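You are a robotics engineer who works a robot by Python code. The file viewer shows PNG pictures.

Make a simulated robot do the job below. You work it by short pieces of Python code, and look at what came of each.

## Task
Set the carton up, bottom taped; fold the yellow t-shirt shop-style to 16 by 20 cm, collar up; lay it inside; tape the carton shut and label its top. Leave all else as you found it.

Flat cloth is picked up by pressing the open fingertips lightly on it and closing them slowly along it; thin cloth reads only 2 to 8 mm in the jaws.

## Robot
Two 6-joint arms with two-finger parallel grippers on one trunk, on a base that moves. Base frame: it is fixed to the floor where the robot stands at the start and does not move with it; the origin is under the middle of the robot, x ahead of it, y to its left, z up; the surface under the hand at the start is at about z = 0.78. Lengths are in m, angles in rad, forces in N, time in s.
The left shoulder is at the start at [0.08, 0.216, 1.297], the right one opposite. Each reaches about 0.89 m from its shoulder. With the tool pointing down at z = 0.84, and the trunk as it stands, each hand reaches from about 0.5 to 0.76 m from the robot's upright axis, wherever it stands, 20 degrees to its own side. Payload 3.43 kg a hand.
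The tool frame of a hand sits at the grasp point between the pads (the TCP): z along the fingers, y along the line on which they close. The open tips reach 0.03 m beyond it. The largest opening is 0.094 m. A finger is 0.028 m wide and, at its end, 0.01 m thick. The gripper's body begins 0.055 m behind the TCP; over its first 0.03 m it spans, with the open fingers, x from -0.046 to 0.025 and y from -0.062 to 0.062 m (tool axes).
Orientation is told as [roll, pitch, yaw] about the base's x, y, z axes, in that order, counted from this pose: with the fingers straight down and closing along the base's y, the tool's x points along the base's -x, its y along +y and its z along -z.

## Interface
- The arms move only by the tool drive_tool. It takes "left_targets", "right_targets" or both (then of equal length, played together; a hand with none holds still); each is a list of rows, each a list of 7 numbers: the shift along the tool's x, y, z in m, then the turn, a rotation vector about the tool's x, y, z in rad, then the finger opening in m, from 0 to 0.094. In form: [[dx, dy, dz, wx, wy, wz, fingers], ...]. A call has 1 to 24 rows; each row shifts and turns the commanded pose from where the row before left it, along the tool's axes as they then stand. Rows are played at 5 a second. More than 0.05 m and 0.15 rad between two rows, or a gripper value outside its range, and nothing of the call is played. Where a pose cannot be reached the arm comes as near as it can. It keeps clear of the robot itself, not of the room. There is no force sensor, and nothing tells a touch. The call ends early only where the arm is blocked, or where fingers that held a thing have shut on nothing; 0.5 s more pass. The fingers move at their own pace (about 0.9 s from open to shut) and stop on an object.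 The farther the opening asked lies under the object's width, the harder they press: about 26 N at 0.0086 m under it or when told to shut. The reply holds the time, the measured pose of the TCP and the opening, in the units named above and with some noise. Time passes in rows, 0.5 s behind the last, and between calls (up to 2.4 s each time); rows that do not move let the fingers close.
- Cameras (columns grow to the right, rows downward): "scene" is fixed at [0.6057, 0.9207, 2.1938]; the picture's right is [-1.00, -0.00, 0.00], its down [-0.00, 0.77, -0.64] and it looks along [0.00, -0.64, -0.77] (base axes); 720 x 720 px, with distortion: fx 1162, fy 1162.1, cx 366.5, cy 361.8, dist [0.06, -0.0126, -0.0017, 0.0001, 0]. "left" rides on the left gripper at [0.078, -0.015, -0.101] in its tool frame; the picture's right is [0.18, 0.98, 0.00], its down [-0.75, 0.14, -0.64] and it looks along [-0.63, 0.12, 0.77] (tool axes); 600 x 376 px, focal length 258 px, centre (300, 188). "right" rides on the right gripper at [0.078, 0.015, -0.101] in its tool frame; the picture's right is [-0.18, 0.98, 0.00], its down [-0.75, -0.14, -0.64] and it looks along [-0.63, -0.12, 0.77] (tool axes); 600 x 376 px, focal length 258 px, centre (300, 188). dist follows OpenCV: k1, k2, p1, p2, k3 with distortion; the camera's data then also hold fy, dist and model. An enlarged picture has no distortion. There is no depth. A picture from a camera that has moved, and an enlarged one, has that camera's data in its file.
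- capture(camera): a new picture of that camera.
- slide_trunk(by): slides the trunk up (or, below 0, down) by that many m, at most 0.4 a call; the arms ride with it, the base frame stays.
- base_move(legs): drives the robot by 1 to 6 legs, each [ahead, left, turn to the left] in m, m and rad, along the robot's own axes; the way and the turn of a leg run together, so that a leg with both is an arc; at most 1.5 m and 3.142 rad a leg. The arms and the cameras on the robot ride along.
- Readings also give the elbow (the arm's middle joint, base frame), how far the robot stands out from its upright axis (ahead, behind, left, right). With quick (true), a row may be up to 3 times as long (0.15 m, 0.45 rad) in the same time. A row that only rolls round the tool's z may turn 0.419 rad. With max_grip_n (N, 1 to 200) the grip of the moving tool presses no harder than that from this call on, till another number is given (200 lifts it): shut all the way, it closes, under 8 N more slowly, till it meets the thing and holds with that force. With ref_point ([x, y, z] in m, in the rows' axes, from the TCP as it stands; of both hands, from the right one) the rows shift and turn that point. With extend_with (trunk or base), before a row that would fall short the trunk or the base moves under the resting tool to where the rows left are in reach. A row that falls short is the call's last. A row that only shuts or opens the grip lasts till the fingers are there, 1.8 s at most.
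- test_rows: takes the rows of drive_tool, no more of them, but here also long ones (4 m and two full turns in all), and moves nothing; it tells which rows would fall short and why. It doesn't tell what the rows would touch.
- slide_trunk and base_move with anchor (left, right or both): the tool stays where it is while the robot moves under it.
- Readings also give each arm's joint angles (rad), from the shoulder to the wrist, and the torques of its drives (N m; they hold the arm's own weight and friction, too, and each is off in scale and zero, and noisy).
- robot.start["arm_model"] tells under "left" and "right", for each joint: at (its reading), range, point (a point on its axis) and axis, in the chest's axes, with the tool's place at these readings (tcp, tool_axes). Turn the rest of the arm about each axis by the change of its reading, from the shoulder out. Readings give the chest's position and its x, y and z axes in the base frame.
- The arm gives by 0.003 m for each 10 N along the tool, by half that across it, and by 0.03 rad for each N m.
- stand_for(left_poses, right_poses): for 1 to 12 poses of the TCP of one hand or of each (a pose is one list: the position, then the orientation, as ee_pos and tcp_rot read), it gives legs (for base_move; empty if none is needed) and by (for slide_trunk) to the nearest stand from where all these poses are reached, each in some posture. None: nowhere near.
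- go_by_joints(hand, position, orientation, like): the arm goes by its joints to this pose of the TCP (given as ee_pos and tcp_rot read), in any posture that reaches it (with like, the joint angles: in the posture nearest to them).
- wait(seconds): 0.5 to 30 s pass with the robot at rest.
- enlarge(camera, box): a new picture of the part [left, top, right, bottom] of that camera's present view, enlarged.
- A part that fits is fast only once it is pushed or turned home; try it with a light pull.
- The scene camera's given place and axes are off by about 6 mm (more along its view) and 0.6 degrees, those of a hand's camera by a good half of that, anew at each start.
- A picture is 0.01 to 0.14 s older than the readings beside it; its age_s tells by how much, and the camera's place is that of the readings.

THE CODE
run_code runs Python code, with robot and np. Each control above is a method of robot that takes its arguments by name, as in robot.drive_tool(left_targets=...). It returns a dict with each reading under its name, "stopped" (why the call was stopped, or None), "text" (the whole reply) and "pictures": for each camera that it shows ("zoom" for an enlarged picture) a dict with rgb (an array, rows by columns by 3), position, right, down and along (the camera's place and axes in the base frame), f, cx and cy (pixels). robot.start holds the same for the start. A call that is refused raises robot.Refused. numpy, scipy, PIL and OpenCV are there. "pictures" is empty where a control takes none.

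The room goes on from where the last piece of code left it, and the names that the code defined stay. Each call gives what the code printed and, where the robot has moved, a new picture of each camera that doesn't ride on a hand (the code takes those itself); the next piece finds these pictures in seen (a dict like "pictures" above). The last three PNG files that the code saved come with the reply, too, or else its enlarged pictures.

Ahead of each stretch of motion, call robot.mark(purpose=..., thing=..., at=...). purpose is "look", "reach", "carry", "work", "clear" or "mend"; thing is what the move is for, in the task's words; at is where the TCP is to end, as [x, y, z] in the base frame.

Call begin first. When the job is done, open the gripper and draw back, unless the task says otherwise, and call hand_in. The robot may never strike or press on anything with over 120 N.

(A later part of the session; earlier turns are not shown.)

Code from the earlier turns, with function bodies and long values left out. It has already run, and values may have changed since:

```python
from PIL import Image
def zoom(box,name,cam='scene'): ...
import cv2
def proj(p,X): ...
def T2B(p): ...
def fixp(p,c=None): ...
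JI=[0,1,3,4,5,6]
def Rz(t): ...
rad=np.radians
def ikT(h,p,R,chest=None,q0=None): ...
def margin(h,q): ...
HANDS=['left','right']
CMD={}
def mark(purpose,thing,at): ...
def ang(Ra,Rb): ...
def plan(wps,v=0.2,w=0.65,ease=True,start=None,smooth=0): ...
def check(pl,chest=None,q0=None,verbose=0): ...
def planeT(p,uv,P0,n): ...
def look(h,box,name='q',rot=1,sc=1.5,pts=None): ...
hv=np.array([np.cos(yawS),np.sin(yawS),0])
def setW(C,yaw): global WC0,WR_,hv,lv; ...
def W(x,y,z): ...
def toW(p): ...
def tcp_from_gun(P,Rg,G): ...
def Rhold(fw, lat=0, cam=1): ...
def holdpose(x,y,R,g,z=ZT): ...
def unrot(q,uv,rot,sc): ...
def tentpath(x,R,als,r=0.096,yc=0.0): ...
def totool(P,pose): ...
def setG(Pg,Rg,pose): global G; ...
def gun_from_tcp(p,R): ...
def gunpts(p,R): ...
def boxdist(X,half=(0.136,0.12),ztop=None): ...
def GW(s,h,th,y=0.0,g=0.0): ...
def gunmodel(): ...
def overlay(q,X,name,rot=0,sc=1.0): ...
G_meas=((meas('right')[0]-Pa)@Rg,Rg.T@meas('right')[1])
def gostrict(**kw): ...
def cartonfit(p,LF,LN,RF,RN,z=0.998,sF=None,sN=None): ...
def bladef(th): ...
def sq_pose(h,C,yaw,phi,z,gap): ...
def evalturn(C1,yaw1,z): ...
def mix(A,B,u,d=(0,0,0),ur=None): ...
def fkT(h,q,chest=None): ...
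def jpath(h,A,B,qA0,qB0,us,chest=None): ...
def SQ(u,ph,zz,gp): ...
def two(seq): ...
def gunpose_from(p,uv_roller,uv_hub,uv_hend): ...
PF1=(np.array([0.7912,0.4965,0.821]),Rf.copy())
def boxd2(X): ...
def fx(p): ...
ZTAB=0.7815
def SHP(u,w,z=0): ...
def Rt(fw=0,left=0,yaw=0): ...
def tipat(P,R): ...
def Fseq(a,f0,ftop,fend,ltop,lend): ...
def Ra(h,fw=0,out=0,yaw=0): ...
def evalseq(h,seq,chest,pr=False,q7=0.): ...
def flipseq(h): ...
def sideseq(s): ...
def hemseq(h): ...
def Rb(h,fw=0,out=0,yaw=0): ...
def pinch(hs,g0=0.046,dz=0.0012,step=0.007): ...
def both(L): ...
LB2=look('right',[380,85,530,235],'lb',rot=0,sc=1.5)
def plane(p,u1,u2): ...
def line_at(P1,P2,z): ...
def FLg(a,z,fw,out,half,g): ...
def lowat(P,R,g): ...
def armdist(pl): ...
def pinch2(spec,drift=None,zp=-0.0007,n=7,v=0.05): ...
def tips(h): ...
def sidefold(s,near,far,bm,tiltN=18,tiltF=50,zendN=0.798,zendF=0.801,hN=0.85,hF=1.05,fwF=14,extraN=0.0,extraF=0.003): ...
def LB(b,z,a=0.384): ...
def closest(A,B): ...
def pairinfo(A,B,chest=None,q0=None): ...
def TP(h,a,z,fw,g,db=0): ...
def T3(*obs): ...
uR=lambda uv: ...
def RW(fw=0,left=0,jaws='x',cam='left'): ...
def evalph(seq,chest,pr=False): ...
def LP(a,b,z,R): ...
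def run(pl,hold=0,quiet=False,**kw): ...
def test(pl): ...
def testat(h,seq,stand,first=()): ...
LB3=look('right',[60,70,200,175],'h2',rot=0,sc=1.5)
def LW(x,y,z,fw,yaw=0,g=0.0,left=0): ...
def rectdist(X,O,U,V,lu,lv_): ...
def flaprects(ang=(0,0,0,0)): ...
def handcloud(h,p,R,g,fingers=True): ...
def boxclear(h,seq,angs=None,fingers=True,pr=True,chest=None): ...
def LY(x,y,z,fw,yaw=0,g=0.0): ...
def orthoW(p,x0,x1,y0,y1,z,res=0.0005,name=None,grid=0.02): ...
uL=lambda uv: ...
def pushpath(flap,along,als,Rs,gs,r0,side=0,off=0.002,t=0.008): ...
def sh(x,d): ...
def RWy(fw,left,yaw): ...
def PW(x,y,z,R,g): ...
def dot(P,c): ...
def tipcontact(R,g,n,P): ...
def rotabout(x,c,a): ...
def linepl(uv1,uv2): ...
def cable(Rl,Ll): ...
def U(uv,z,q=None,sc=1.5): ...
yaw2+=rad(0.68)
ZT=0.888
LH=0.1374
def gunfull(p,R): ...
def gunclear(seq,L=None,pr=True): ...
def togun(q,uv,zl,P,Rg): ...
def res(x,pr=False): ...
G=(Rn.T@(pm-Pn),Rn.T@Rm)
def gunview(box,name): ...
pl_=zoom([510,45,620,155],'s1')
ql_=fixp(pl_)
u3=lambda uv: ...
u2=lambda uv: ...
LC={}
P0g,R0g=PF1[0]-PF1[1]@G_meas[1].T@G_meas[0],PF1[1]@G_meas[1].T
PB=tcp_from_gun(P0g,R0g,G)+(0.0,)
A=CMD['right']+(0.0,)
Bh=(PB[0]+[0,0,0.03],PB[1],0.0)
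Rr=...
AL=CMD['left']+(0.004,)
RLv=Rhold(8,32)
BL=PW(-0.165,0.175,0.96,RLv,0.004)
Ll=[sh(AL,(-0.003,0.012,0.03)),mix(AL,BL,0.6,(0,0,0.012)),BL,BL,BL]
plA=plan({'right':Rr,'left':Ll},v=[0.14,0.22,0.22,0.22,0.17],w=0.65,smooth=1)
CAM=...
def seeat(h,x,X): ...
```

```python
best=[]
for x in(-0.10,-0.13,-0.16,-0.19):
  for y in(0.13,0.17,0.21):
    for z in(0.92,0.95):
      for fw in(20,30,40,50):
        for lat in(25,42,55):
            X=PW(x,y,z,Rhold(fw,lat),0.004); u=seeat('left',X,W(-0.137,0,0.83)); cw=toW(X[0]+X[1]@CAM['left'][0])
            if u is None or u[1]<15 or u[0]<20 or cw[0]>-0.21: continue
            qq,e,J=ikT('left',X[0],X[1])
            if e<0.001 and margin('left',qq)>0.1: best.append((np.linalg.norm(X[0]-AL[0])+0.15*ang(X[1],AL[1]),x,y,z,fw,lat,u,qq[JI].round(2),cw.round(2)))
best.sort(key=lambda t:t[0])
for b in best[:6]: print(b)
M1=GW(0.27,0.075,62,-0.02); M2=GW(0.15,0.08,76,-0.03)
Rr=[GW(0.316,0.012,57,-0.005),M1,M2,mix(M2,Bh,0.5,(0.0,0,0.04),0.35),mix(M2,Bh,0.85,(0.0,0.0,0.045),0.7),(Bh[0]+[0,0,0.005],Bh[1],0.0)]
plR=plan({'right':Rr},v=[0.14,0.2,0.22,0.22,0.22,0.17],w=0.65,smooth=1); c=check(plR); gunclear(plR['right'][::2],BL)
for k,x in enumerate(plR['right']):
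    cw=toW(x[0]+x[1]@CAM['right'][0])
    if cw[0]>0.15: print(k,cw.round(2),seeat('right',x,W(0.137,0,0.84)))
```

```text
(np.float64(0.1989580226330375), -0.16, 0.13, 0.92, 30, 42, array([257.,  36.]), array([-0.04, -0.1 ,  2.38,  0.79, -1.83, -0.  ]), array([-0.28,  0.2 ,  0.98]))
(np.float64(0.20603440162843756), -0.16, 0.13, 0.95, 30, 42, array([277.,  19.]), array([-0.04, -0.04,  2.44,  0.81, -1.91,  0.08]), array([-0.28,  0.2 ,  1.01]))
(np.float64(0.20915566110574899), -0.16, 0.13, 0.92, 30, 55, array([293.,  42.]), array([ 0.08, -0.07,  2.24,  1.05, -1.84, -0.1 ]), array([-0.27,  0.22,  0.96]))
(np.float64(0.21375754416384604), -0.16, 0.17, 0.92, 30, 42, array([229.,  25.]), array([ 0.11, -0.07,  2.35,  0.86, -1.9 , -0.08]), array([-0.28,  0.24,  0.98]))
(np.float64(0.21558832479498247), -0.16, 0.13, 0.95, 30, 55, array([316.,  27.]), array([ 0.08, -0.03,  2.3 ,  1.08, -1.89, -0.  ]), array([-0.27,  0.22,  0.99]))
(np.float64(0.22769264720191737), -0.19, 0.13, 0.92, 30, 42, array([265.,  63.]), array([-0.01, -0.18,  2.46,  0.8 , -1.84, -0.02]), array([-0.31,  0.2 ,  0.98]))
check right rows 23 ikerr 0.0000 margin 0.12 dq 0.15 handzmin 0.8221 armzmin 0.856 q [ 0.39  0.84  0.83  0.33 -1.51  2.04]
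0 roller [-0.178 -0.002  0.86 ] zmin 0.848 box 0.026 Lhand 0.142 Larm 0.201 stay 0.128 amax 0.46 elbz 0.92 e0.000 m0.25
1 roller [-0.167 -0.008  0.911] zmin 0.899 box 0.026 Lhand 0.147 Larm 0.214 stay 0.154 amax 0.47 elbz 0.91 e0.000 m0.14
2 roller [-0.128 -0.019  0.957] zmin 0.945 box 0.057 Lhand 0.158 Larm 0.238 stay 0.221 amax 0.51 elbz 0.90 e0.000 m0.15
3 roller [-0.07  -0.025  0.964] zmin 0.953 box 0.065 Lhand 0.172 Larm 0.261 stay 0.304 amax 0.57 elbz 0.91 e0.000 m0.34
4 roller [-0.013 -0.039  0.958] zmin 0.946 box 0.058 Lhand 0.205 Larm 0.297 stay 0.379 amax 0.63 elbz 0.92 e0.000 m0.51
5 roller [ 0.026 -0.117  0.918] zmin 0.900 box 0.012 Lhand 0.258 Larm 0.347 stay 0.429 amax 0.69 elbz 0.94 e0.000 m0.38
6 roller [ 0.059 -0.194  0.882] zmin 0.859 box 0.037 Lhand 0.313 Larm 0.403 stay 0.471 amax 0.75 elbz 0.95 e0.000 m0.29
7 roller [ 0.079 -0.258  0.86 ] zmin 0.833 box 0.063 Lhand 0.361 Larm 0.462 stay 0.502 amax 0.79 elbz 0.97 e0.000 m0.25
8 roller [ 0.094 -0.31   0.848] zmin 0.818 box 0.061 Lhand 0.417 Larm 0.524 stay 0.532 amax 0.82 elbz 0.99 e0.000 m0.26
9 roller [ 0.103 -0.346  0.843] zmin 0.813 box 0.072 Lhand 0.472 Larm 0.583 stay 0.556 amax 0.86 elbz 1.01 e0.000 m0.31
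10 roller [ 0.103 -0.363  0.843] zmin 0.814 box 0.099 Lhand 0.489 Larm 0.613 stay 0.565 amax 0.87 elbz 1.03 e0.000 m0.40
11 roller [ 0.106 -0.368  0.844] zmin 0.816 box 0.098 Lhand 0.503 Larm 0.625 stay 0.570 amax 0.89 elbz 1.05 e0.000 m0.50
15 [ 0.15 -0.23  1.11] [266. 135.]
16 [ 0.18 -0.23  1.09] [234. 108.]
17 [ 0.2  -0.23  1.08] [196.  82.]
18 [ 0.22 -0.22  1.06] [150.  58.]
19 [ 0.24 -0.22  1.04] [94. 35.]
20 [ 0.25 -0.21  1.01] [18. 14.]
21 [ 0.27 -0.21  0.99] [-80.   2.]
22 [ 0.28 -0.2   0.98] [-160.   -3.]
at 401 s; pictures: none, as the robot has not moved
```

```python
RLv=Rhold(30,48); BL=PW(-0.165,0.14,0.93,RLv,0.004)
Rr=[GW(0.316,0.012,57,-0.005),M1,M2,mix(M2,Bh,0.5,(0.0,0,0.06),0.35),mix(M2,Bh,0.85,(0.0,0.0,0.05),0.7),(Bh[0]+[0,0,0.005],Bh[1],0.0)]
Ll=[sh(AL,(-0.012,0.012,0.028)),mix(AL,BL,0.55,(0,0.006,0.016)),BL,BL,BL,BL]
plA=plan({'right':Rr,'left':Ll},v=[0.14,0.2,0.22,0.22,0.22,0.17],w=0.65,smooth=1); c=check(plA); r=test(plA)
N=len(plA['right']); print(N,[round(boxdist(gunfull(*x[:2]),(LH,0.12),ZT),3) for x in plA['right']]); print([round(boxdist(handcloud('left',*x),(LH,0.12),ZT),3) for x in plA['left']])
ks=[k for k,x in enumerate(plA['right']) if toW(x[0]+x[1]@CAM['right'][0])[0]>0.2 and seeat('right',x,W(0.137,0,0.83)) is not None and min(seeat('right',x,W(0.137,0,0.83)))>22]; k=ks[-1]; print(ks)
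assert 'every row' in r['text']
mark('carry','tape gun back to its place',PB[0])
r=run({h:plA[h][:k+1] for h in HANDS})
qL=look('left',[170,0,370,130],'h1',rot=0,sc=1.4)
u=seeat('right',plA['right'][k],W(0.137,0,0.84)); x0=int(max(0,u[0]-90)); qR=look('right',[x0,0,x0+200,130],'h2',rot=0,sc=1.4)
```

```text
check right rows 23 ikerr 0.0000 margin 0.12 dq 0.15 handzmin 0.8221 armzmin 0.856 q [ 0.39  0.84  0.83  0.33 -1.51  2.04]
check left rows 23 ikerr 0.0000 margin 0.13 dq 0.11 handzmin 0.8889 armzmin 0.966 q [ 0.06 -0.08  2.35  0.94 -1.88 -0.04]
TEST every row is in reach
23 [np.float64(0.026), np.float64(0.026), np.float64(0.026), np.float64(0.039), np.float64(0.057), np.float64(0.064), np.float64(0.065), np.float64(0.066), np.float64(0.06), np.float64(0.041), np.float64(0.021), np.float64(0.014), np.float64(0.045), np.float64(0.063), np.float64(0.072), np.float64(0.075), np.float64(0.069), np.float64(0.064), np.float64(0.072), np.float64(0.086), np.float64(0.099), np.float64(0.111), np.float64(0.118)]
[np.float64(0.002), np.float64(0.013), np.float64(0.021), np.float64(0.026), np.float64(0.029), np.float64(0.031), np.float64(0.034), np.float64(0.041), np.float64(0.05), np.float64(0.052), np.float64(0.052), np.float64(0.052), np.float64(0.052), np.float64(0.052), np.float64(0.052), np.float64(0.052), np.float64(0.052), np.float64(0.052), np.float64(0.052), np.float64(0.052), np.float64(0.052), np.float64(0.052), np.float64(0.052)]
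[18, 19]
left p [0.221  0.4751 0.9485] err mm [-0.3  1.7 -0.2] rot err [-0.003  0.002  0.001] gap 0.0052 q [ 0.07 -0.08  2.34  0.94 -1.88 -0.04] tau [-0.72  8.4   6.58  0.79  0.47  0.06]
right p [0.7621 0.4927 0.911 ] err mm [ 1.1 -1.5 -0.6] rot err [ 0.007  0.003 -0.003] gap 0.0263 q [ 0.47  0.73  1.13  0.66 -1.66  1.97] tau [-1.36 22.5   5.66  0.31  0.01 -0.22]
t 405.2 chest [0.0896 0.0971 1.2648] yaw 59.6 stopped None
at 405 s; pictures: scene, h1.png, h2.png
```

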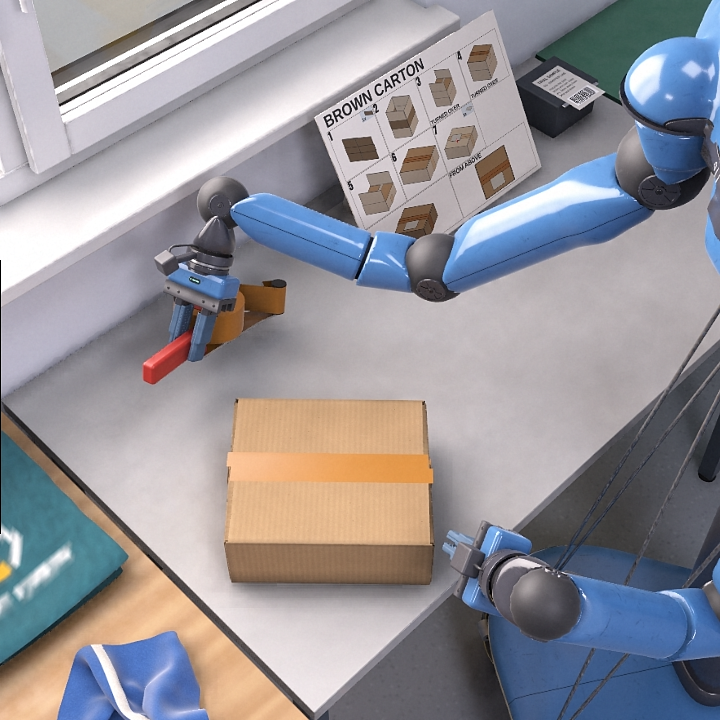

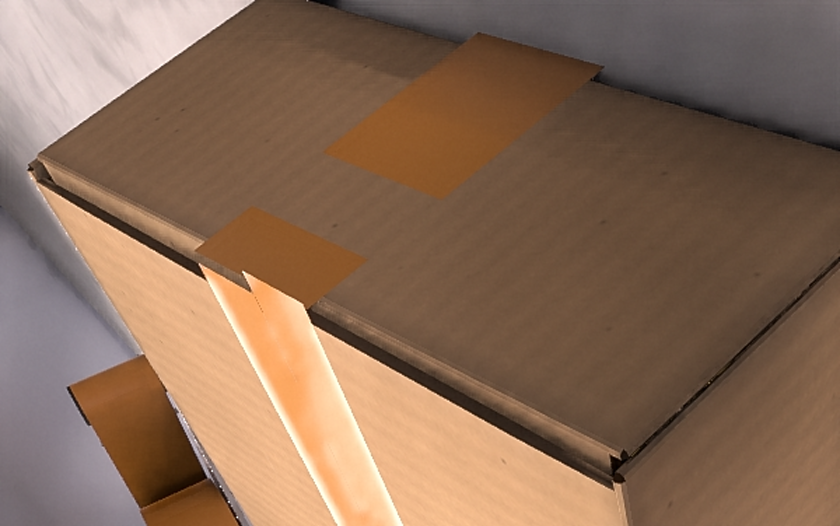

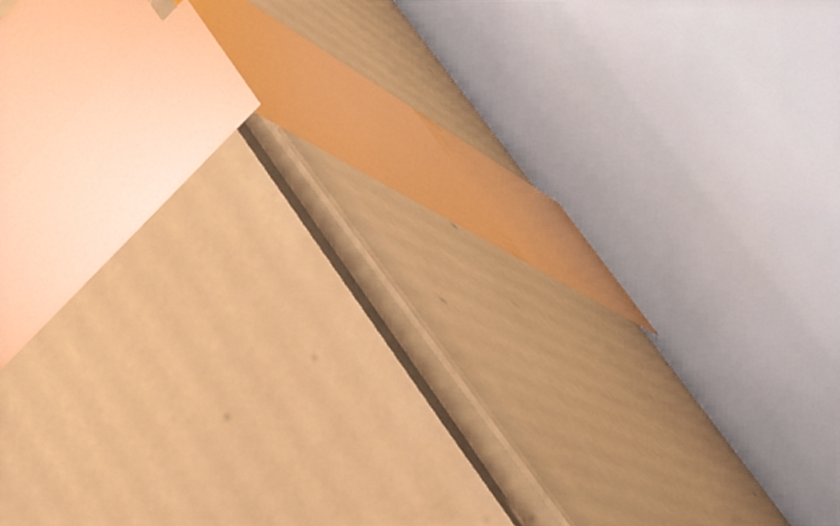

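```python
uL=lambda uv:unrot(qL,uv,0,1.4)
for uv in[(197,250),(253,208),(366,259),(309,308),(326,152),(441,199),(477,33),(604,67)]: print(uv,toW(np.ravel(planeT(qL,uL(uv),W(-0.1375,0,0),hv))).round(4))
pc=zoom([210,370,450,610],'s1'); qc=fixp(pc); Image.fromarray(cv2.resize(pc['rgb'],None,fx=1.5,fy=1.5,interpolation=cv2.INTER_CUBIC)).save('s1.png')
best=[]
for x in(-0.05,-0.07,-0.09,-0.105):
  for y in(0.05,0.065):
      for fw in(10,20,30):
        for lat in(30,42,52):
          for yw in(0,-20,20):
            R=Rhold(fw,lat)@Rz(rad(yw)); X=(holdpose(x,y,R,0.004,0.8835),R,0.004); u=seeat('left',X,W(-0.137,0,0.85)); cw=toW(X[0]+X[1]@CAM['left'][0])
            if u is None or u[1]<8 or u[0]<20 or cw[0]>-0.18: continue
            qq,e,J=ikT('left',X[0],X[1])
            if e<0.001 and margin('left',qq)>0.08: best.append((round(np.hypot(x,y),3),x,y,fw,lat,yw,u,seeat('left',X,W(-0.137,0,0.825)),qq[JI].round(2),cw.round(3)))
best.sort(key=lambda t:t[0])
for b in best[:14]: print(b)
```

```text
(197, 250) [-0.1375 -0.0214  0.886 ]
(253, 208) [-0.1375 -0.0214  0.8675]
(366, 259) [-0.1375  0.021   0.8653]
(309, 308) [-0.1375  0.022   0.8842]
(326, 152) [-0.1375 -0.0218  0.8421]
(441, 199) [-0.1375  0.0209  0.8403]
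(477, 33) [-0.1375 -0.0238  0.7844]
(604, 67) [-0.1375  0.0201  0.781 ]
(np.float64(0.103), -0.09, 0.05, 20, 30, 20, array([236.,  16.]), array([256.,  -9.]), array([-0.43,  0.17,  2.09,  0.44, -1.8 , -0.05]), array([-0.193,  0.114,  0.968]))
(np.float64(0.103), -0.09, 0.05, 20, 42, -20, array([320.,  16.]), array([346.,  13.]), array([-0.31,  0.12,  2.05,  0.69, -1.73,  0.55]), array([-0.196,  0.098,  0.984]))
(np.float64(0.103), -0.09, 0.05, 20, 42, 20, array([252.,  12.]), array([277., -14.]), array([-0.32,  0.14,  2.04,  0.69, -1.73, -0.14]), array([-0.188,  0.136,  0.954]))
(np.float64(0.103), -0.09, 0.05, 20, 52, -20, array([331.,  23.]), array([359.,  23.]), array([-0.23,  0.11,  1.97,  0.89, -1.69,  0.46]), array([-0.193,  0.12 ,  0.974]))
(np.float64(0.103), -0.09, 0.05, 20, 52, 20, array([267.,   8.]), array([296., -18.]), array([-0.24,  0.13,  1.96,  0.89, -1.69, -0.22]), array([-0.182,  0.152,  0.938]))
(np.float64(0.103), -0.09, 0.05, 30, 30, 20, array([206.,  14.]), array([224., -22.]), array([-0.45,  0.07,  2.17,  0.36, -1.64, -0.14]), array([-0.203,  0.116,  0.949]))
(np.float64(0.103), -0.09, 0.05, 30, 42, 20, array([235.,  13.]), array([257., -23.]), array([-0.35,  0.05,  2.13,  0.61, -1.59, -0.23]), array([-0.2  ,  0.132,  0.938]))
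(np.float64(0.103), -0.09, 0.05, 30, 52, 20, array([248.,   9.]), array([274., -26.]), array([-0.25,  0.05,  2.05,  0.83, -1.57, -0.34]), array([-0.192,  0.148,  0.925]))
(np.float64(0.111), -0.09, 0.065, 20, 30, 20, array([216.,  19.]), array([237.,  -5.]), array([-0.39,  0.16,  2.1 ,  0.46, -1.82, -0.08]), array([-0.193,  0.129,  0.968]))
(np.float64(0.111), -0.09, 0.065, 20, 42, 20, array([236.,  14.]), array([260., -11.]), array([-0.28,  0.14,  2.04,  0.71, -1.75, -0.16]), array([-0.188,  0.151,  0.954]))
(np.float64(0.111), -0.09, 0.065, 20, 52, -20, array([316.,  11.]), array([345.,  12.]), array([-0.19,  0.11,  1.97,  0.91, -1.71,  0.44]), array([-0.193,  0.135,  0.974]))
(np.float64(0.111), -0.09, 0.065, 20, 52, 20, array([254.,   9.]), array([281., -15.]), array([-0.2 ,  0.13,  1.96,  0.91, -1.72, -0.25]), array([-0.182,  0.167,  0.938]))
(np.float64(0.111), -0.09, 0.065, 30, 30, 20, array([186.,  17.]), array([204., -17.]), array([-0.41,  0.06,  2.18,  0.38, -1.65, -0.17]), array([-0.203,  0.131,  0.949]))
(np.float64(0.111), -0.09, 0.065, 30, 42, 20, array([218.,  15.]), array([239., -19.]), array([-0.3 ,  0.05,  2.13,  0.64, -1.61, -0.26]), array([-0.2  ,  0.147,  0.938]))
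at 405 s; pictures: s1.png
```

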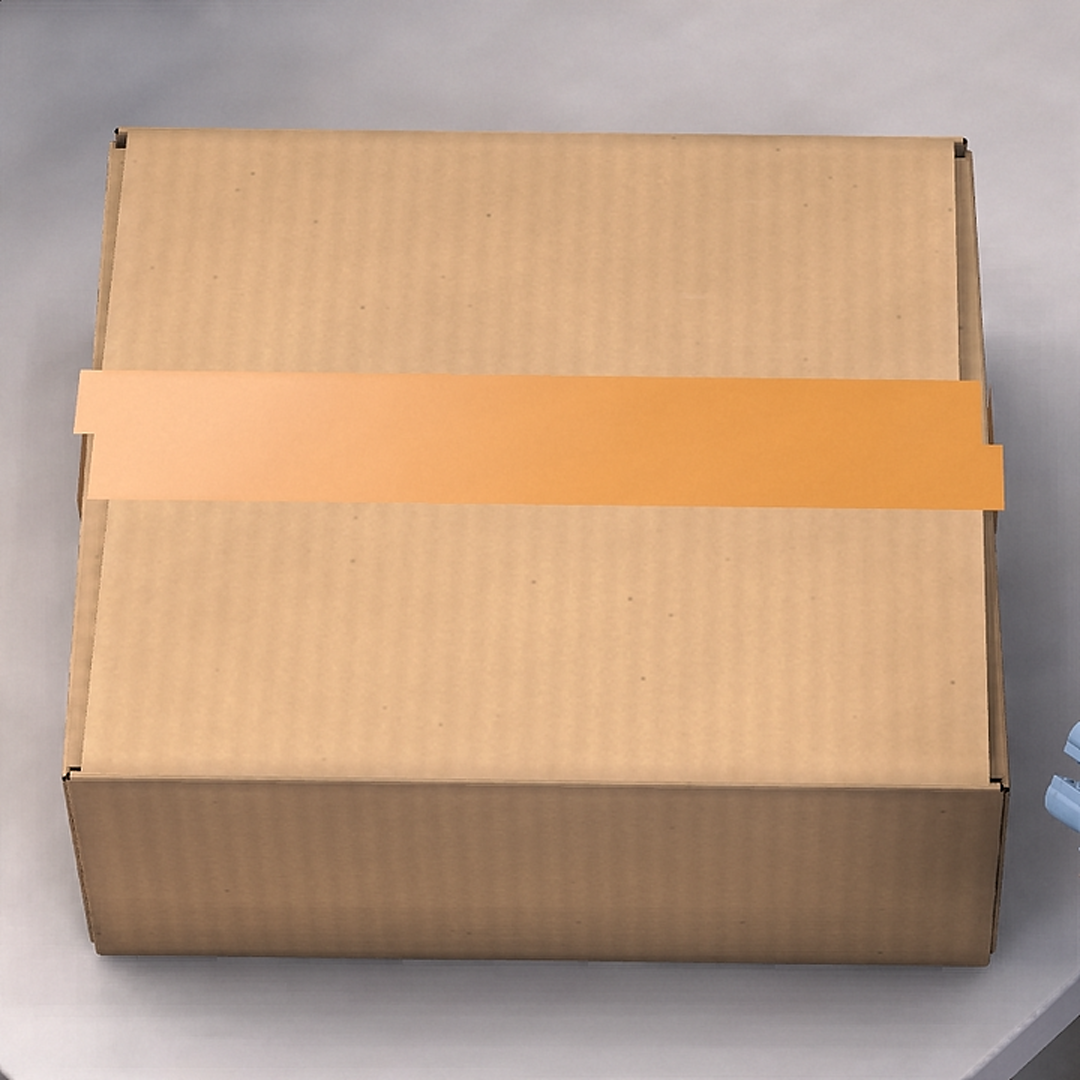

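```python
pts={'tape far R':((80,370),0.889),'tape far L':((88,498),0.889),'tape near R':((980,380),0.889),'tape near L':((1004,510),0.889),'far R':((110,148),0.883),'far L':((64,778),0.883),'near L':((1009,791),0.883),'near R':((972,152),0.883),'foot far':((98,954),ZTAB),'foot near':((990,965),ZTAB)}
M_={k:U(*v) for k,v in pts.items()}
for k,v in M_.items(): print(k,v.round(4))
cx=np.mean([M_[k][0] for k in('far R','far L','near L','near R')]); cy=np.mean([M_[k][1] for k in('tape far R','tape far L','tape near R','tape near L')])
dyaw=np.arctan2((M_['tape far R'][1]+M_['tape far L'][1]-M_['tape near R'][1]-M_['tape near L'][1])/2,0.274)
print(cx,cy,np.degrees(dyaw)); setW(W(cx,cy,0),yaw2+dyaw); yaw2+=dyaw
print('near wall x',[U(*pts[k])[:2].round(4) for k in('near L','near R')])
Rh3=Rhold(20,50)@Rz(rad(-20)); H3=(holdpose(-0.094,0.056,Rh3,0.004,0.883),Rh3,0.004); print(seeat('left',H3,W(-0.137,0,0.86)),seeat('left',H3,W(-0.137,0,0.825)))
A=CMD['right']+(0.0,); M1=GW(0.28,0.07,52,-0.015); M2=GW(0.15,0.08,74,-0.03)
Rr=[mix(M2,A,0.55,(0,0,0.045),0.42),M2,M1,GW(0.305,0.02,36,-0.003),GW(0.298,-0.012,27),GW(0.290,-0.015,26)]
AL=CMD['left']+(0.004,)
Ll=[AL,AL,mix(AL,sh(H3,(0,0,0.02)),0.5,(0,0,0.008)),sh(H3,(0,0,0.018)),sh(H3,(0,0,0.002)),H3]
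plA=plan({'right':Rr,'left':Ll},v=[0.22,0.22,0.22,0.17,0.12,0.06],w=0.62,smooth=1); c=check(plA); r=test(plA); gunclear(plA['right'],plA['left'])
for x in[(0.2812,-0.085,26),(0.283,-0.078,52)]: gunclear([GW(*x)],H3)
```

```text
tape far R [ 0.1425 -0.0192  0.889 ]
tape far L [0.1352 0.028  0.889 ]
tape near R [-0.1332 -0.0229  0.889 ]
tape near L [-0.1401  0.0248  0.889 ]
far R [ 0.143  -0.1105  0.883 ]
far L [0.133  0.1217 0.883 ]
near L [-0.1409  0.1186  0.883 ]
near R [-0.1316 -0.1163  0.883 ]
foot far [0.1321 0.1219 0.7815]
foot near [-0.1396  0.1183  0.7815]
0.000909240475361027 0.0026797104702239666 0.7224158970519526
near wall x [array([-0.1403,  0.1177]), array([-0.134 , -0.1173])]
[307.  24.] [348.  23.]
check right rows 24 ikerr 0.0000 margin 0.08 dq 0.18 handzmin 0.8940 armzmin 0.856 q [ 0.27 -0.55  2.3   1.81 -1.9   0.68]
check left rows 24 ikerr 0.0001 margin 0.13 dq 0.08 handzmin 0.8780 armzmin 0.939 q [-0.22  0.09  2.01  0.86 -1.7   0.48]
TEST every row is in reach
0 roller [ 0.093 -0.353  0.85 ] zmin 0.820 box 0.076 Lhand 0.451 Larm 0.597 stay 0.553 amax 0.86 elbz 1.01 e0.000 m0.31
1 roller [ 0.09  -0.339  0.851] zmin 0.820 box 0.062 Lhand 0.439 Larm 0.575 stay 0.544 amax 0.84 elbz 1.00 e0.000 m0.27
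2 roller [ 0.085 -0.322  0.855] zmin 0.825 box 0.061 Lhand 0.418 Larm 0.547 stay 0.533 amax 0.82 elbz 0.99 e0.000 m0.25
3 roller [ 0.081 -0.302  0.861] zmin 0.832 box 0.075 Lhand 0.399 Larm 0.522 stay 0.522 amax 0.81 elbz 0.99 e0.000 m0.23
4 roller [ 0.077 -0.28   0.869] zmin 0.840 box 0.077 Lhand 0.380 Larm 0.498 stay 0.511 amax 0.79 elbz 0.98 e0.000 m0.23
5 roller [ 0.074 -0.256  0.878] zmin 0.851 box 0.073 Lhand 0.363 Larm 0.477 stay 0.501 amax 0.78 elbz 0.97 e0.000 m0.23
6 roller [ 0.069 -0.229  0.888] zmin 0.863 box 0.064 Lhand 0.346 Larm 0.458 stay 0.491 amax 0.77 elbz 0.97 e0.000 m0.25
7 roller [ 0.058 -0.197  0.899] zmin 0.876 box 0.047 Lhand 0.326 Larm 0.435 stay 0.476 amax 0.75 elbz 0.96 e0.000 m0.28
8 roller [ 0.044 -0.16   0.911] zmin 0.891 box 0.017 Lhand 0.305 Larm 0.411 stay 0.455 amax 0.72 elbz 0.95 e0.000 m0.32
9 roller [ 0.028 -0.122  0.925] zmin 0.907 box 0.019 Lhand 0.273 Larm 0.383 stay 0.433 amax 0.69 elbz 0.94 e0.000 m0.37
10 roller [ 0.011 -0.083  0.942] zmin 0.926 box 0.038 Lhand 0.240 Larm 0.352 stay 0.408 amax 0.67 elbz 0.93 e0.000 m0.43
11 roller [-0.009 -0.046  0.957] zmin 0.944 box 0.056 Lhand 0.201 Larm 0.322 stay 0.381 amax 0.64 elbz 0.92 e0.000 m0.48
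12 roller [-0.031 -0.029  0.963] zmin 0.951 box 0.063 Lhand 0.167 Larm 0.291 stay 0.347 amax 0.61 elbz 0.92 e0.000 m0.49
13 roller [-0.057 -0.025  0.961] zmin 0.950 box 0.062 Lhand 0.137 Larm 0.260 stay 0.307 amax 0.58 elbz 0.91 e0.000 m0.38
14 roller [-0.084 -0.022  0.959] zmin 0.948 box 0.060 Lhand 0.110 Larm 0.235 stay 0.262 amax 0.55 elbz 0.90 e0.000 m0.27
15 roller [-0.112 -0.018  0.958] zmin 0.946 box 0.058 Lhand 0.091 Larm 0.218 stay 0.212 amax 0.52 elbz 0.90 e0.000 m0.17
16 roller [-0.135 -0.015  0.954] zmin 0.942 box 0.054 Lhand 0.076 Larm 0.201 stay 0.166 amax 0.49 elbz 0.90 e0.000 m0.10
17 roller [-0.148 -0.012  0.943] zmin 0.931 box 0.044 Lhand 0.059 Larm 0.185 stay 0.128 amax 0.47 elbz 0.91 e0.000 m0.08
18 roller [-0.156 -0.008  0.927] zmin 0.915 box 0.033 Lhand 0.047 Larm 0.170 stay 0.097 amax 0.45 elbz 0.92 e0.000 m0.10
19 roller [-0.162 -0.005  0.913] zmin 0.901 box 0.023 Lhand 0.046 Larm 0.159 stay 0.068 amax 0.44 elbz 0.93 e0.000 m0.12
20 roller [-0.164 -0.002  0.9  ] zmin 0.888 box 0.017 Lhand 0.049 Larm 0.153 stay 0.047 amax 0.43 elbz 0.93 e0.000 m0.16
21 roller [-0.162 -0.001  0.887] zmin 0.875 box 0.013 Lhand 0.048 Larm 0.151 stay 0.033 amax 0.43 elbz 0.94 e0.000 m0.13
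22 roller [-0.157 -0.     0.879] zmin 0.868 box 0.008 Lhand 0.044 Larm 0.149 stay 0.025 amax 0.43 elbz 0.94 e0.000 m0.11
23 roller [-0.153 -0.     0.873] zmin 0.862 box 0.004 Lhand 0.041 Larm 0.149 stay 0.025 amax 0.43 elbz 0.94 e0.000 m0.11
0 roller [-0.144 -0.     0.803] zmin 0.792 box -0.005 Lhand 0.052 Larm 0.151 stay 0.021 amax 0.43 elbz 0.93 e0.000 m0.07
0 roller [-0.146  0.     0.81 ] zmin 0.798 box -0.006 Lhand 0.019 Larm 0.151 stay 0.127 amax 0.47 elbz 0.92 e0.000 m0.23
at 405 s; pictures: scene
```

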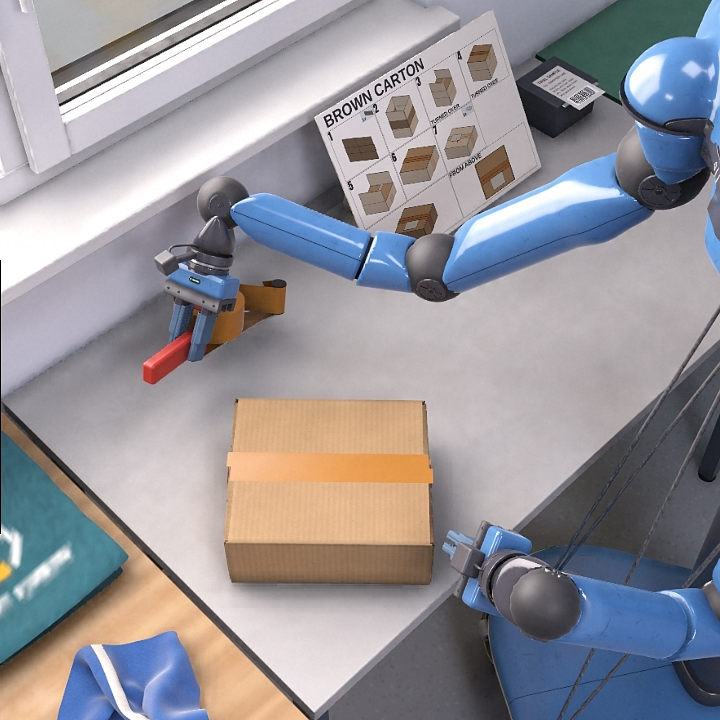

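```python
def GN(s,h,th,y=0.0): return rotabout(GW(s,h,th,y),W(-0.137,0,0),1.5)
H3=(holdpose(-0.094,0.062,Rh3,0.004,0.884),Rh3,0.004)
Rr=[mix(M2,A,0.55,(0,0,0.05),0.42),M2,M1,GN(0.305,0.02,37,-0.003),GN(0.298,-0.011,28),GN(0.290,-0.014,27)]
Ll=[AL,AL,mix(AL,sh(H3,(0,0,0.02)),0.5,(0,0,0.008)),sh(H3,(0,0,0.018)),sh(H3,(0,0,0.002)),H3]
plA=plan({'right':Rr,'left':Ll},v=[0.22,0.22,0.22,0.17,0.12,0.06],w=0.62,smooth=1); c=check(plA); r=test(plA); assert 'every row' in r['text']
mark('mend','tape: lengthen the end on the near wall',GN(0.281,-0.014,27)[0])
r=run(plA)
q2=gunview([395,430,485,520],'s2')
qL=look('left',[220,0,420,130],'h1',rot=0,sc=1.4)
```

```text
check right rows 24 ikerr 0.0000 margin 0.08 dq 0.17 handzmin 0.8943 armzmin 0.856 q [ 0.28 -0.53  2.29  1.83 -1.93  0.72]
check left rows 24 ikerr 0.0001 margin 0.13 dq 0.08 handzmin 0.8790 armzmin 0.940 q [-0.21  0.09  2.01  0.86 -1.71  0.47]
TEST every row is in reach
left p [0.33   0.4729 0.9119] err mm [-0.8  1.6  3.7] rot err [-0.003 -0.006 -0.001] gap 0.004 q [-0.2   0.1   2.01  0.87 -1.72  0.47] tau [-0.4   8.82  3.81 -0.53  0.13 -0.07]
right p [0.2524 0.2524 0.9924] err mm [-0.6 -0.3  0. ] rot err [-0.014  0.004 -0.004] gap 0.0263 q [ 0.29 -0.53  2.3   1.83 -1.93  0.74] tau [-0.81  0.28  5.54  1.26  0.2  -0.53]
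t 410.4 chest [0.0887 0.0966 1.2649] yaw 59.6 stopped None
[-0.1548 -0.0017  0.8718]
at 410 s; pictures: scene, s2.png, h1.png
```

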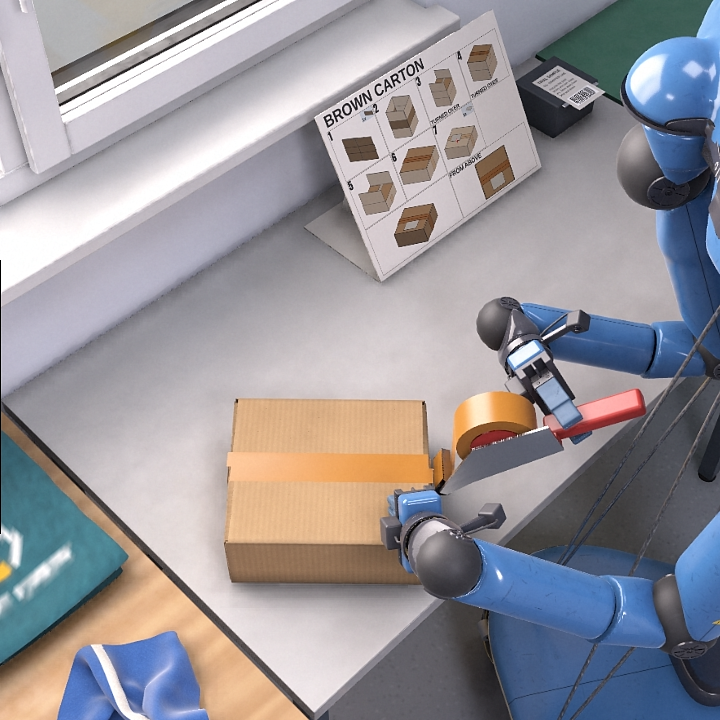

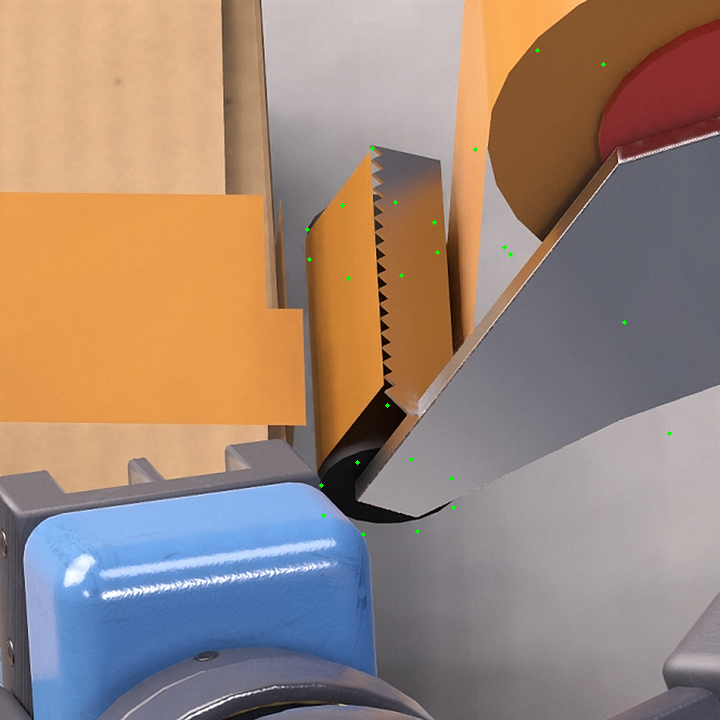

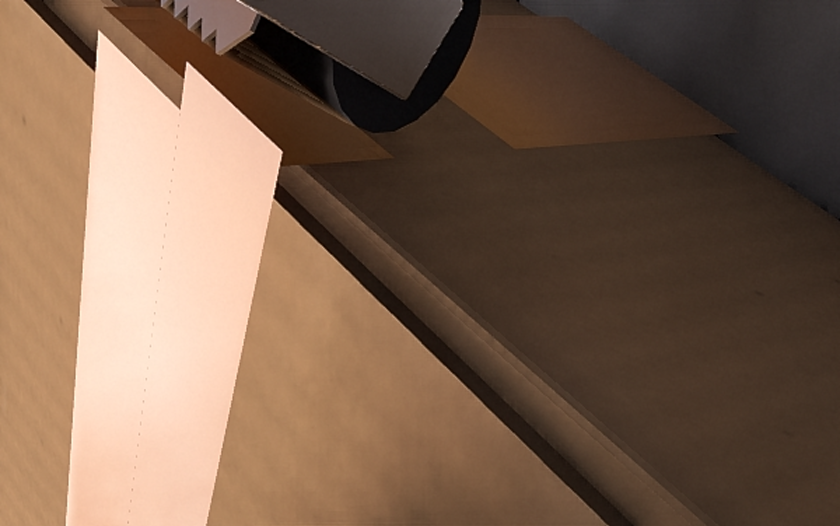

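```python
Rr=[GN(0.2815,-0.014,27),GN(0.2815,-0.018,27),GN(0.2815,-0.082,27)]
pl=plan({'right':Rr},v=[0.025,0.02,0.04],w=0.3); c=check(pl); r=test(pl); assert 'every row' in r['text']
mark('mend','tape: lengthen the end on the near wall',Rr[-1][0])
r=run(pl)
q2=gunview([395,440,485,530],'s2')
qL=look('left',[220,0,440,140],'h1',rot=0,sc=1.4)
im=np.clip((qL['rgb']/255.)**0.55*255,0,255).astype(np.uint8); Image.fromarray(cv2.resize(im,None,fx=1.4,fy=1.4)).save('h1.png')
```

```text
check right rows 12 ikerr 0.0000 margin 0.04 dq 0.03 handzmin 0.8404 armzmin 0.846 q [ 0.28 -0.49  2.06  1.75 -1.97  0.51]
TEST every row is in reach
left p [0.33   0.4729 0.912 ] err mm [-0.8  1.6  3.8] rot err [-0.004 -0.008 -0.001] gap 0.004 q [-0.2   0.1   2.01  0.87 -1.71  0.47] tau [-1.19  8.52  5.   -0.48 -0.17  0.01]
right p [0.2575 0.2583 0.9251] err mm [-1.3 -0.6  0.7] rot err [-0.014  0.015  0.   ] gap 0.0265 q [ 0.28 -0.5   2.06  1.76 -1.96  0.53] tau [-0.23  2.62  5.7   1.06  0.58 -1.26]
t 413.1 chest [0.0883 0.0961 1.2648] yaw 59.6 stopped None
[-0.1479  0.0004  0.8035]
at 413 s; pictures: scene, s2.png, h1.png
```

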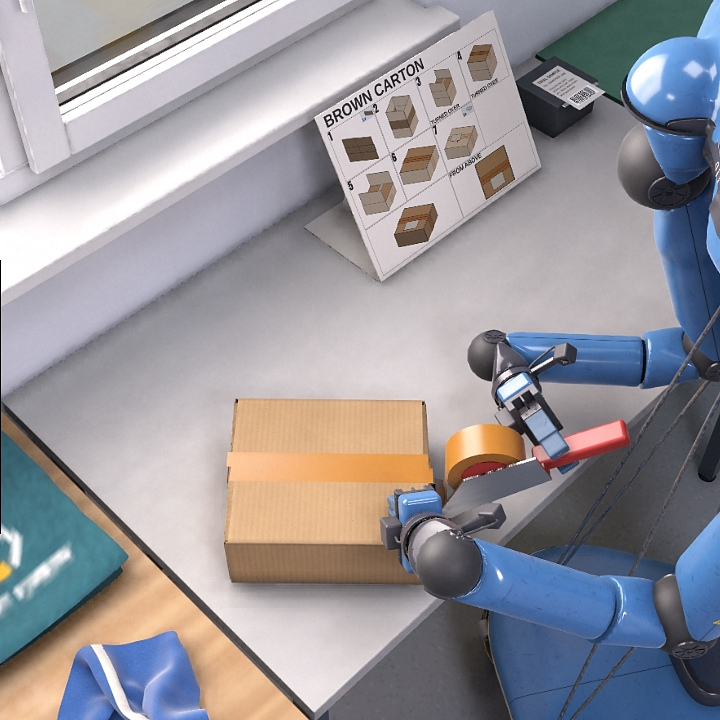

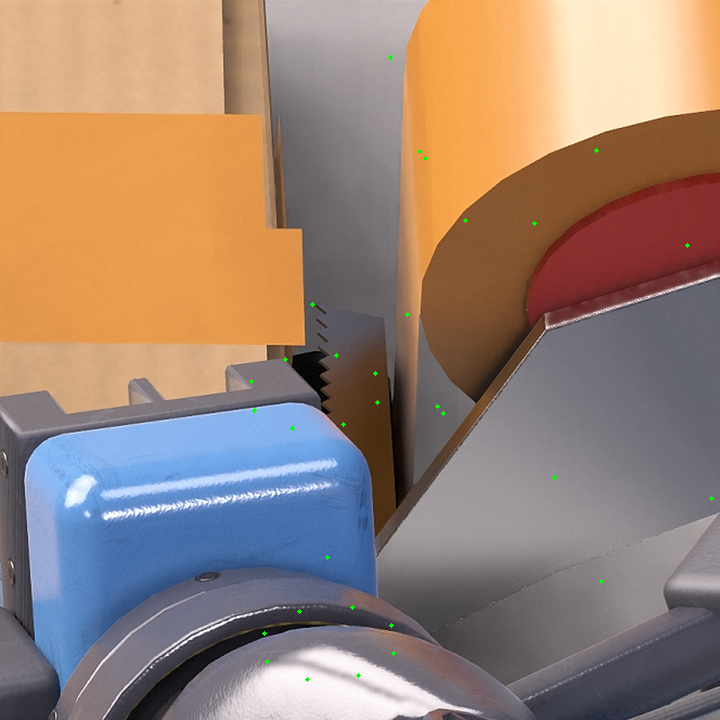

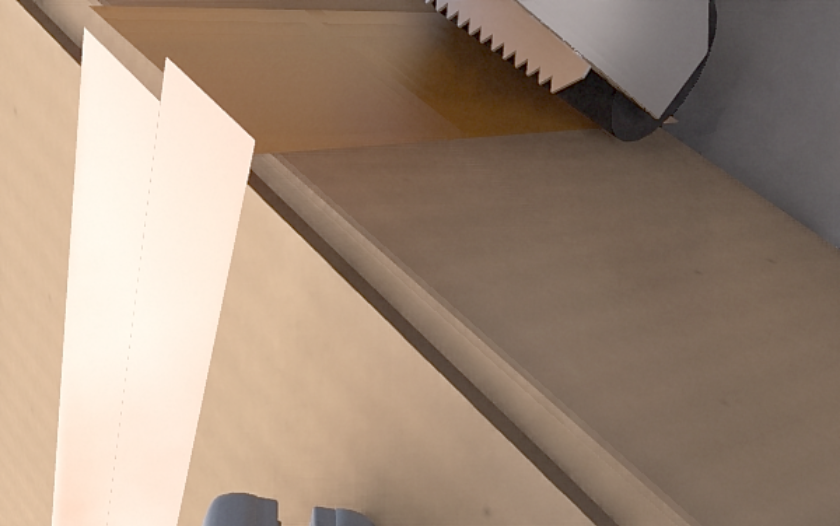

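```python
Rr=[GN(0.2826,-0.079,40),GN(0.2835,-0.0755,50),GN(0.2835,-0.0745,53)]
pl=plan({'right':Rr},v=0.1,w=[0.45,0.35,0.15]); c=check(pl); r=test(pl); gunclear(pl['right'][-2:],H3); assert 'every row' in r['text']
mark('mend','tape: cut it',Rr[-1][0])
r=run(pl)
q2=gunview([395,440,485,530],'s2')
qL=look('left',[220,0,440,140],'h1',rot=0,sc=1.4)
im=np.clip((qL['rgb']/255.)**0.55*255,0,255).astype(np.uint8); Image.fromarray(cv2.resize(im,None,fx=1.4,fy=1.4)).save('h1.png')
```

```text
check right rows 8 ikerr 0.0001 margin 0.05 dq 0.13 handzmin 0.8451 armzmin 0.850 q [ 0.27 -0.37  2.11  1.92 -1.79  1.14]
TEST every row is in reach
0 roller [-0.146 -0.     0.813] zmin 0.801 box -0.005 Lhand 0.025 Larm 0.157 stay 0.131 amax 0.47 elbz 0.91 e0.000 m0.21
1 roller [-0.146 -0.     0.813] zmin 0.802 box -0.005 Lhand 0.024 Larm 0.157 stay 0.135 amax 0.48 elbz 0.91 e0.000 m0.22
left p [0.3308 0.4738 0.9123] err mm [-0.   2.6  4.1] rot err [ 0.003 -0.013  0.005] gap 0.0041 q [-0.2   0.1   2.01  0.87 -1.71  0.47] tau [-2.53  5.61  4.85  0.28 -0.92  0.05]
right p [0.301  0.3044 0.9929] err mm [-2.4 -3.3  3.1] rot err [-0.006  0.006  0.   ] gap 0.0274 q [ 0.27 -0.38  2.12  1.92 -1.79  1.16] tau [ 0.96  4.95  4.21 -0.33  1.78 -1.37]
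t 415.1 chest [0.0881 0.0953 1.2649] yaw 59.6 stopped None
[-0.1515 -0.0008  0.8159]
at 415 s; pictures: scene, s2.png, h1.png
```

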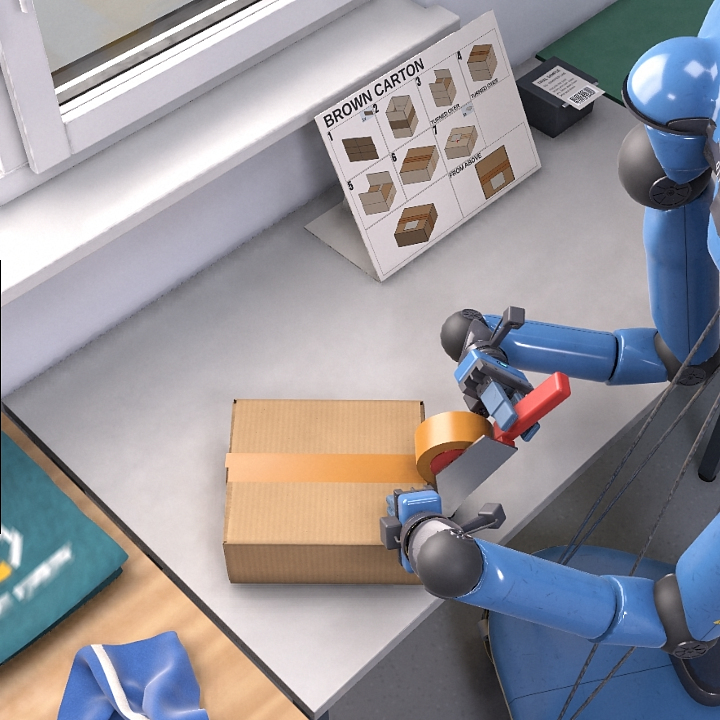

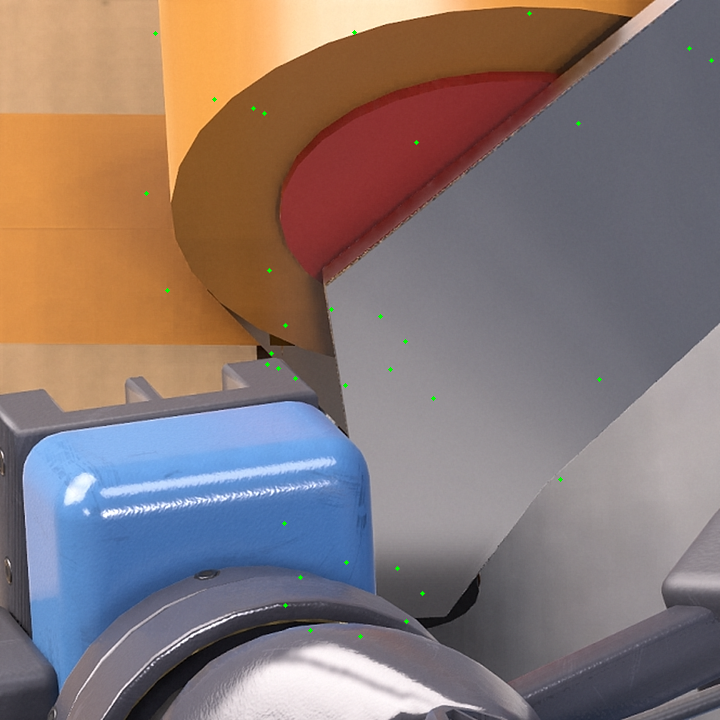

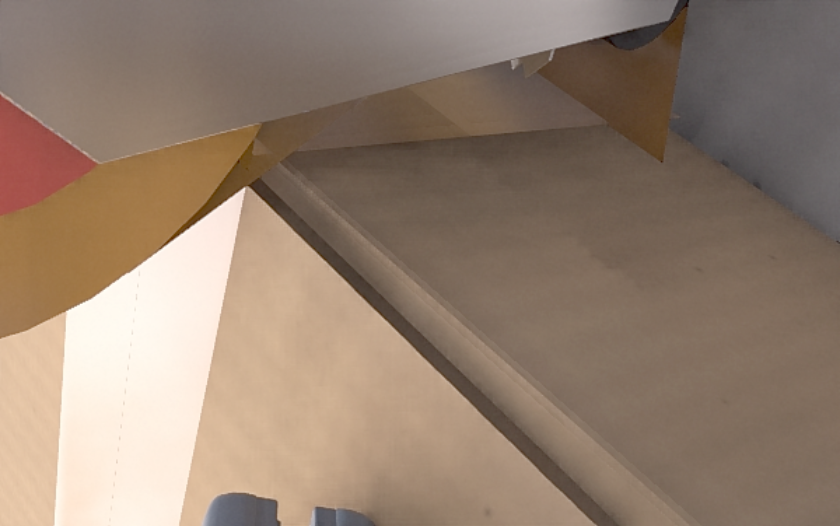

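```python
Rr=[GN(0.2835,-0.068,52),GN(0.283,-0.066,55)]
pl=plan({'right':Rr},v=0.02,w=0.12); c=check(pl); assert c['right'][1]<0.002
r=run(pl)
q2=gunview([395,440,485,530],'s2')
qL=look('left',[220,0,440,140],'h1',rot=0,sc=1.4)
im=np.clip((qL['rgb']/255.)**0.55*255,0,255).astype(np.uint8); Image.fromarray(cv2.resize(im,None,fx=1.4,fy=1.4)).save('h1.png')
```

```text
check right rows 6 ikerr 0.0000 margin 0.22 dq 0.02 handzmin 0.8939 armzmin 0.867 q [ 0.26 -0.35  2.13  1.93 -1.76  1.21]
left p [0.3308 0.474  0.9122] err mm [-0.   2.7  4. ] rot err [ 0.001 -0.012  0.003] gap 0.004 q [-0.2   0.1   2.01  0.87 -1.71  0.47] tau [-2.44  6.45  4.56  0.04 -0.75 -0.01]
right p [0.3065 0.311  1.0028] err mm [-1.4 -1.7  1.5] rot err [-0.01   0.011  0.004] gap 0.0275 q [ 0.26 -0.36  2.13  1.93 -1.76  1.23] tau [ 0.09  6.23  4.91  0.68  1.25 -1.41]
t 416.6 chest [0.0883 0.0961 1.2648] yaw 59.6 stopped None
[-0.1505  0.0002  0.8222]
at 417 s; pictures: scene, s2.png, h1.png
```

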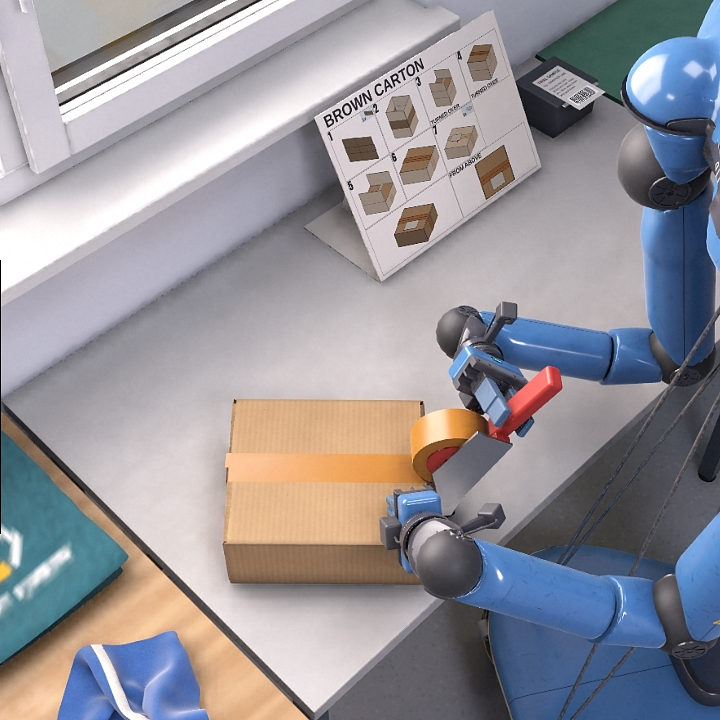

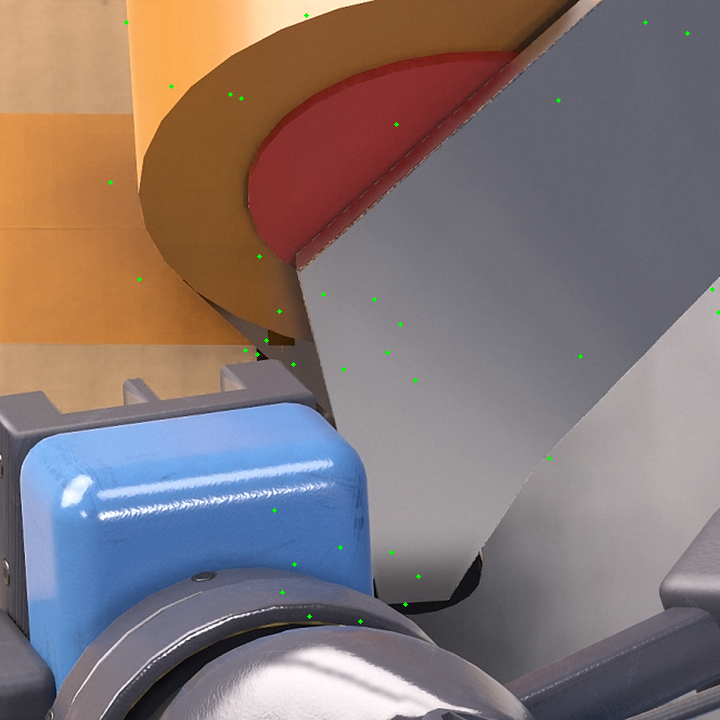

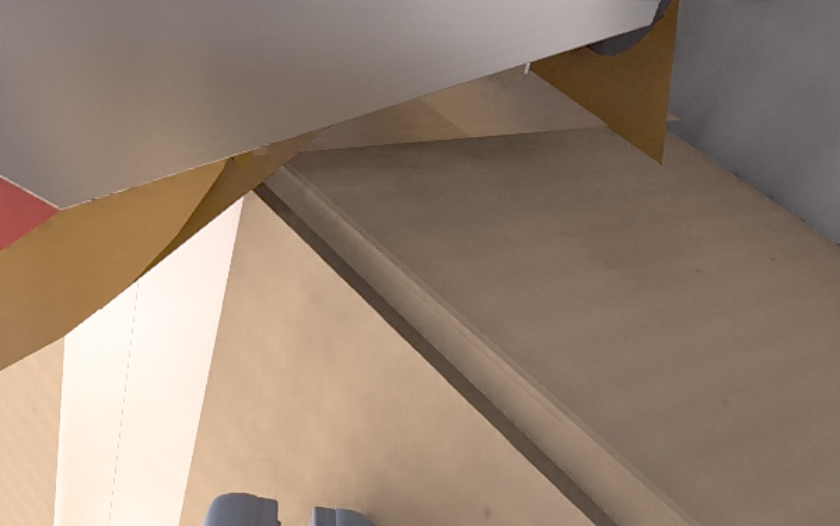

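```python
Rr=[GN(0.283,-0.058,54),GN(0.2825,-0.056,56)]
pl=plan({'right':Rr},v=0.025,w=0.15); c=check(pl); assert c['right'][1]<0.002
r=run(pl)
q2=gunview([395,440,485,530],'s2')
qL=look('left',[220,0,440,140],'h1',rot=0,sc=1.4)
im=np.clip((qL['rgb']/255.)**0.55*255,0,255).astype(np.uint8); Image.fromarray(cv2.resize(im,None,fx=1.4,fy=1.4)).save('h1.png')
```

```text
check right rows 5 ikerr 0.0000 margin 0.24 dq 0.02 handzmin 0.9055 armzmin 0.866 q [ 0.26 -0.34  2.15  1.94 -1.75  1.26]
left p [0.3308 0.474  0.912 ] err mm [-0.   2.7  3.8] rot err [-0.002 -0.01   0.001] gap 0.004 q [-0.2   0.1   2.01  0.87 -1.71  0.47] tau [-1.74  7.38  3.89 -0.23 -0.53  0.02]
right p [0.3104 0.3148 1.0134] err mm [ 0.1 -0.5  0.6] rot err [ 0.001  0.007 -0.001] gap 0.0272 q [ 0.26 -0.35  2.15  1.94 -1.74  1.26] tau [ 0.07  5.07  5.02  1.07  0.59 -0.8 ]
t 418.0 chest [0.0888 0.0968 1.2648] yaw 59.6 stopped None
[-0.1461  0.0002  0.8323]
at 418 s; pictures: scene, s2.png, h1.png
```

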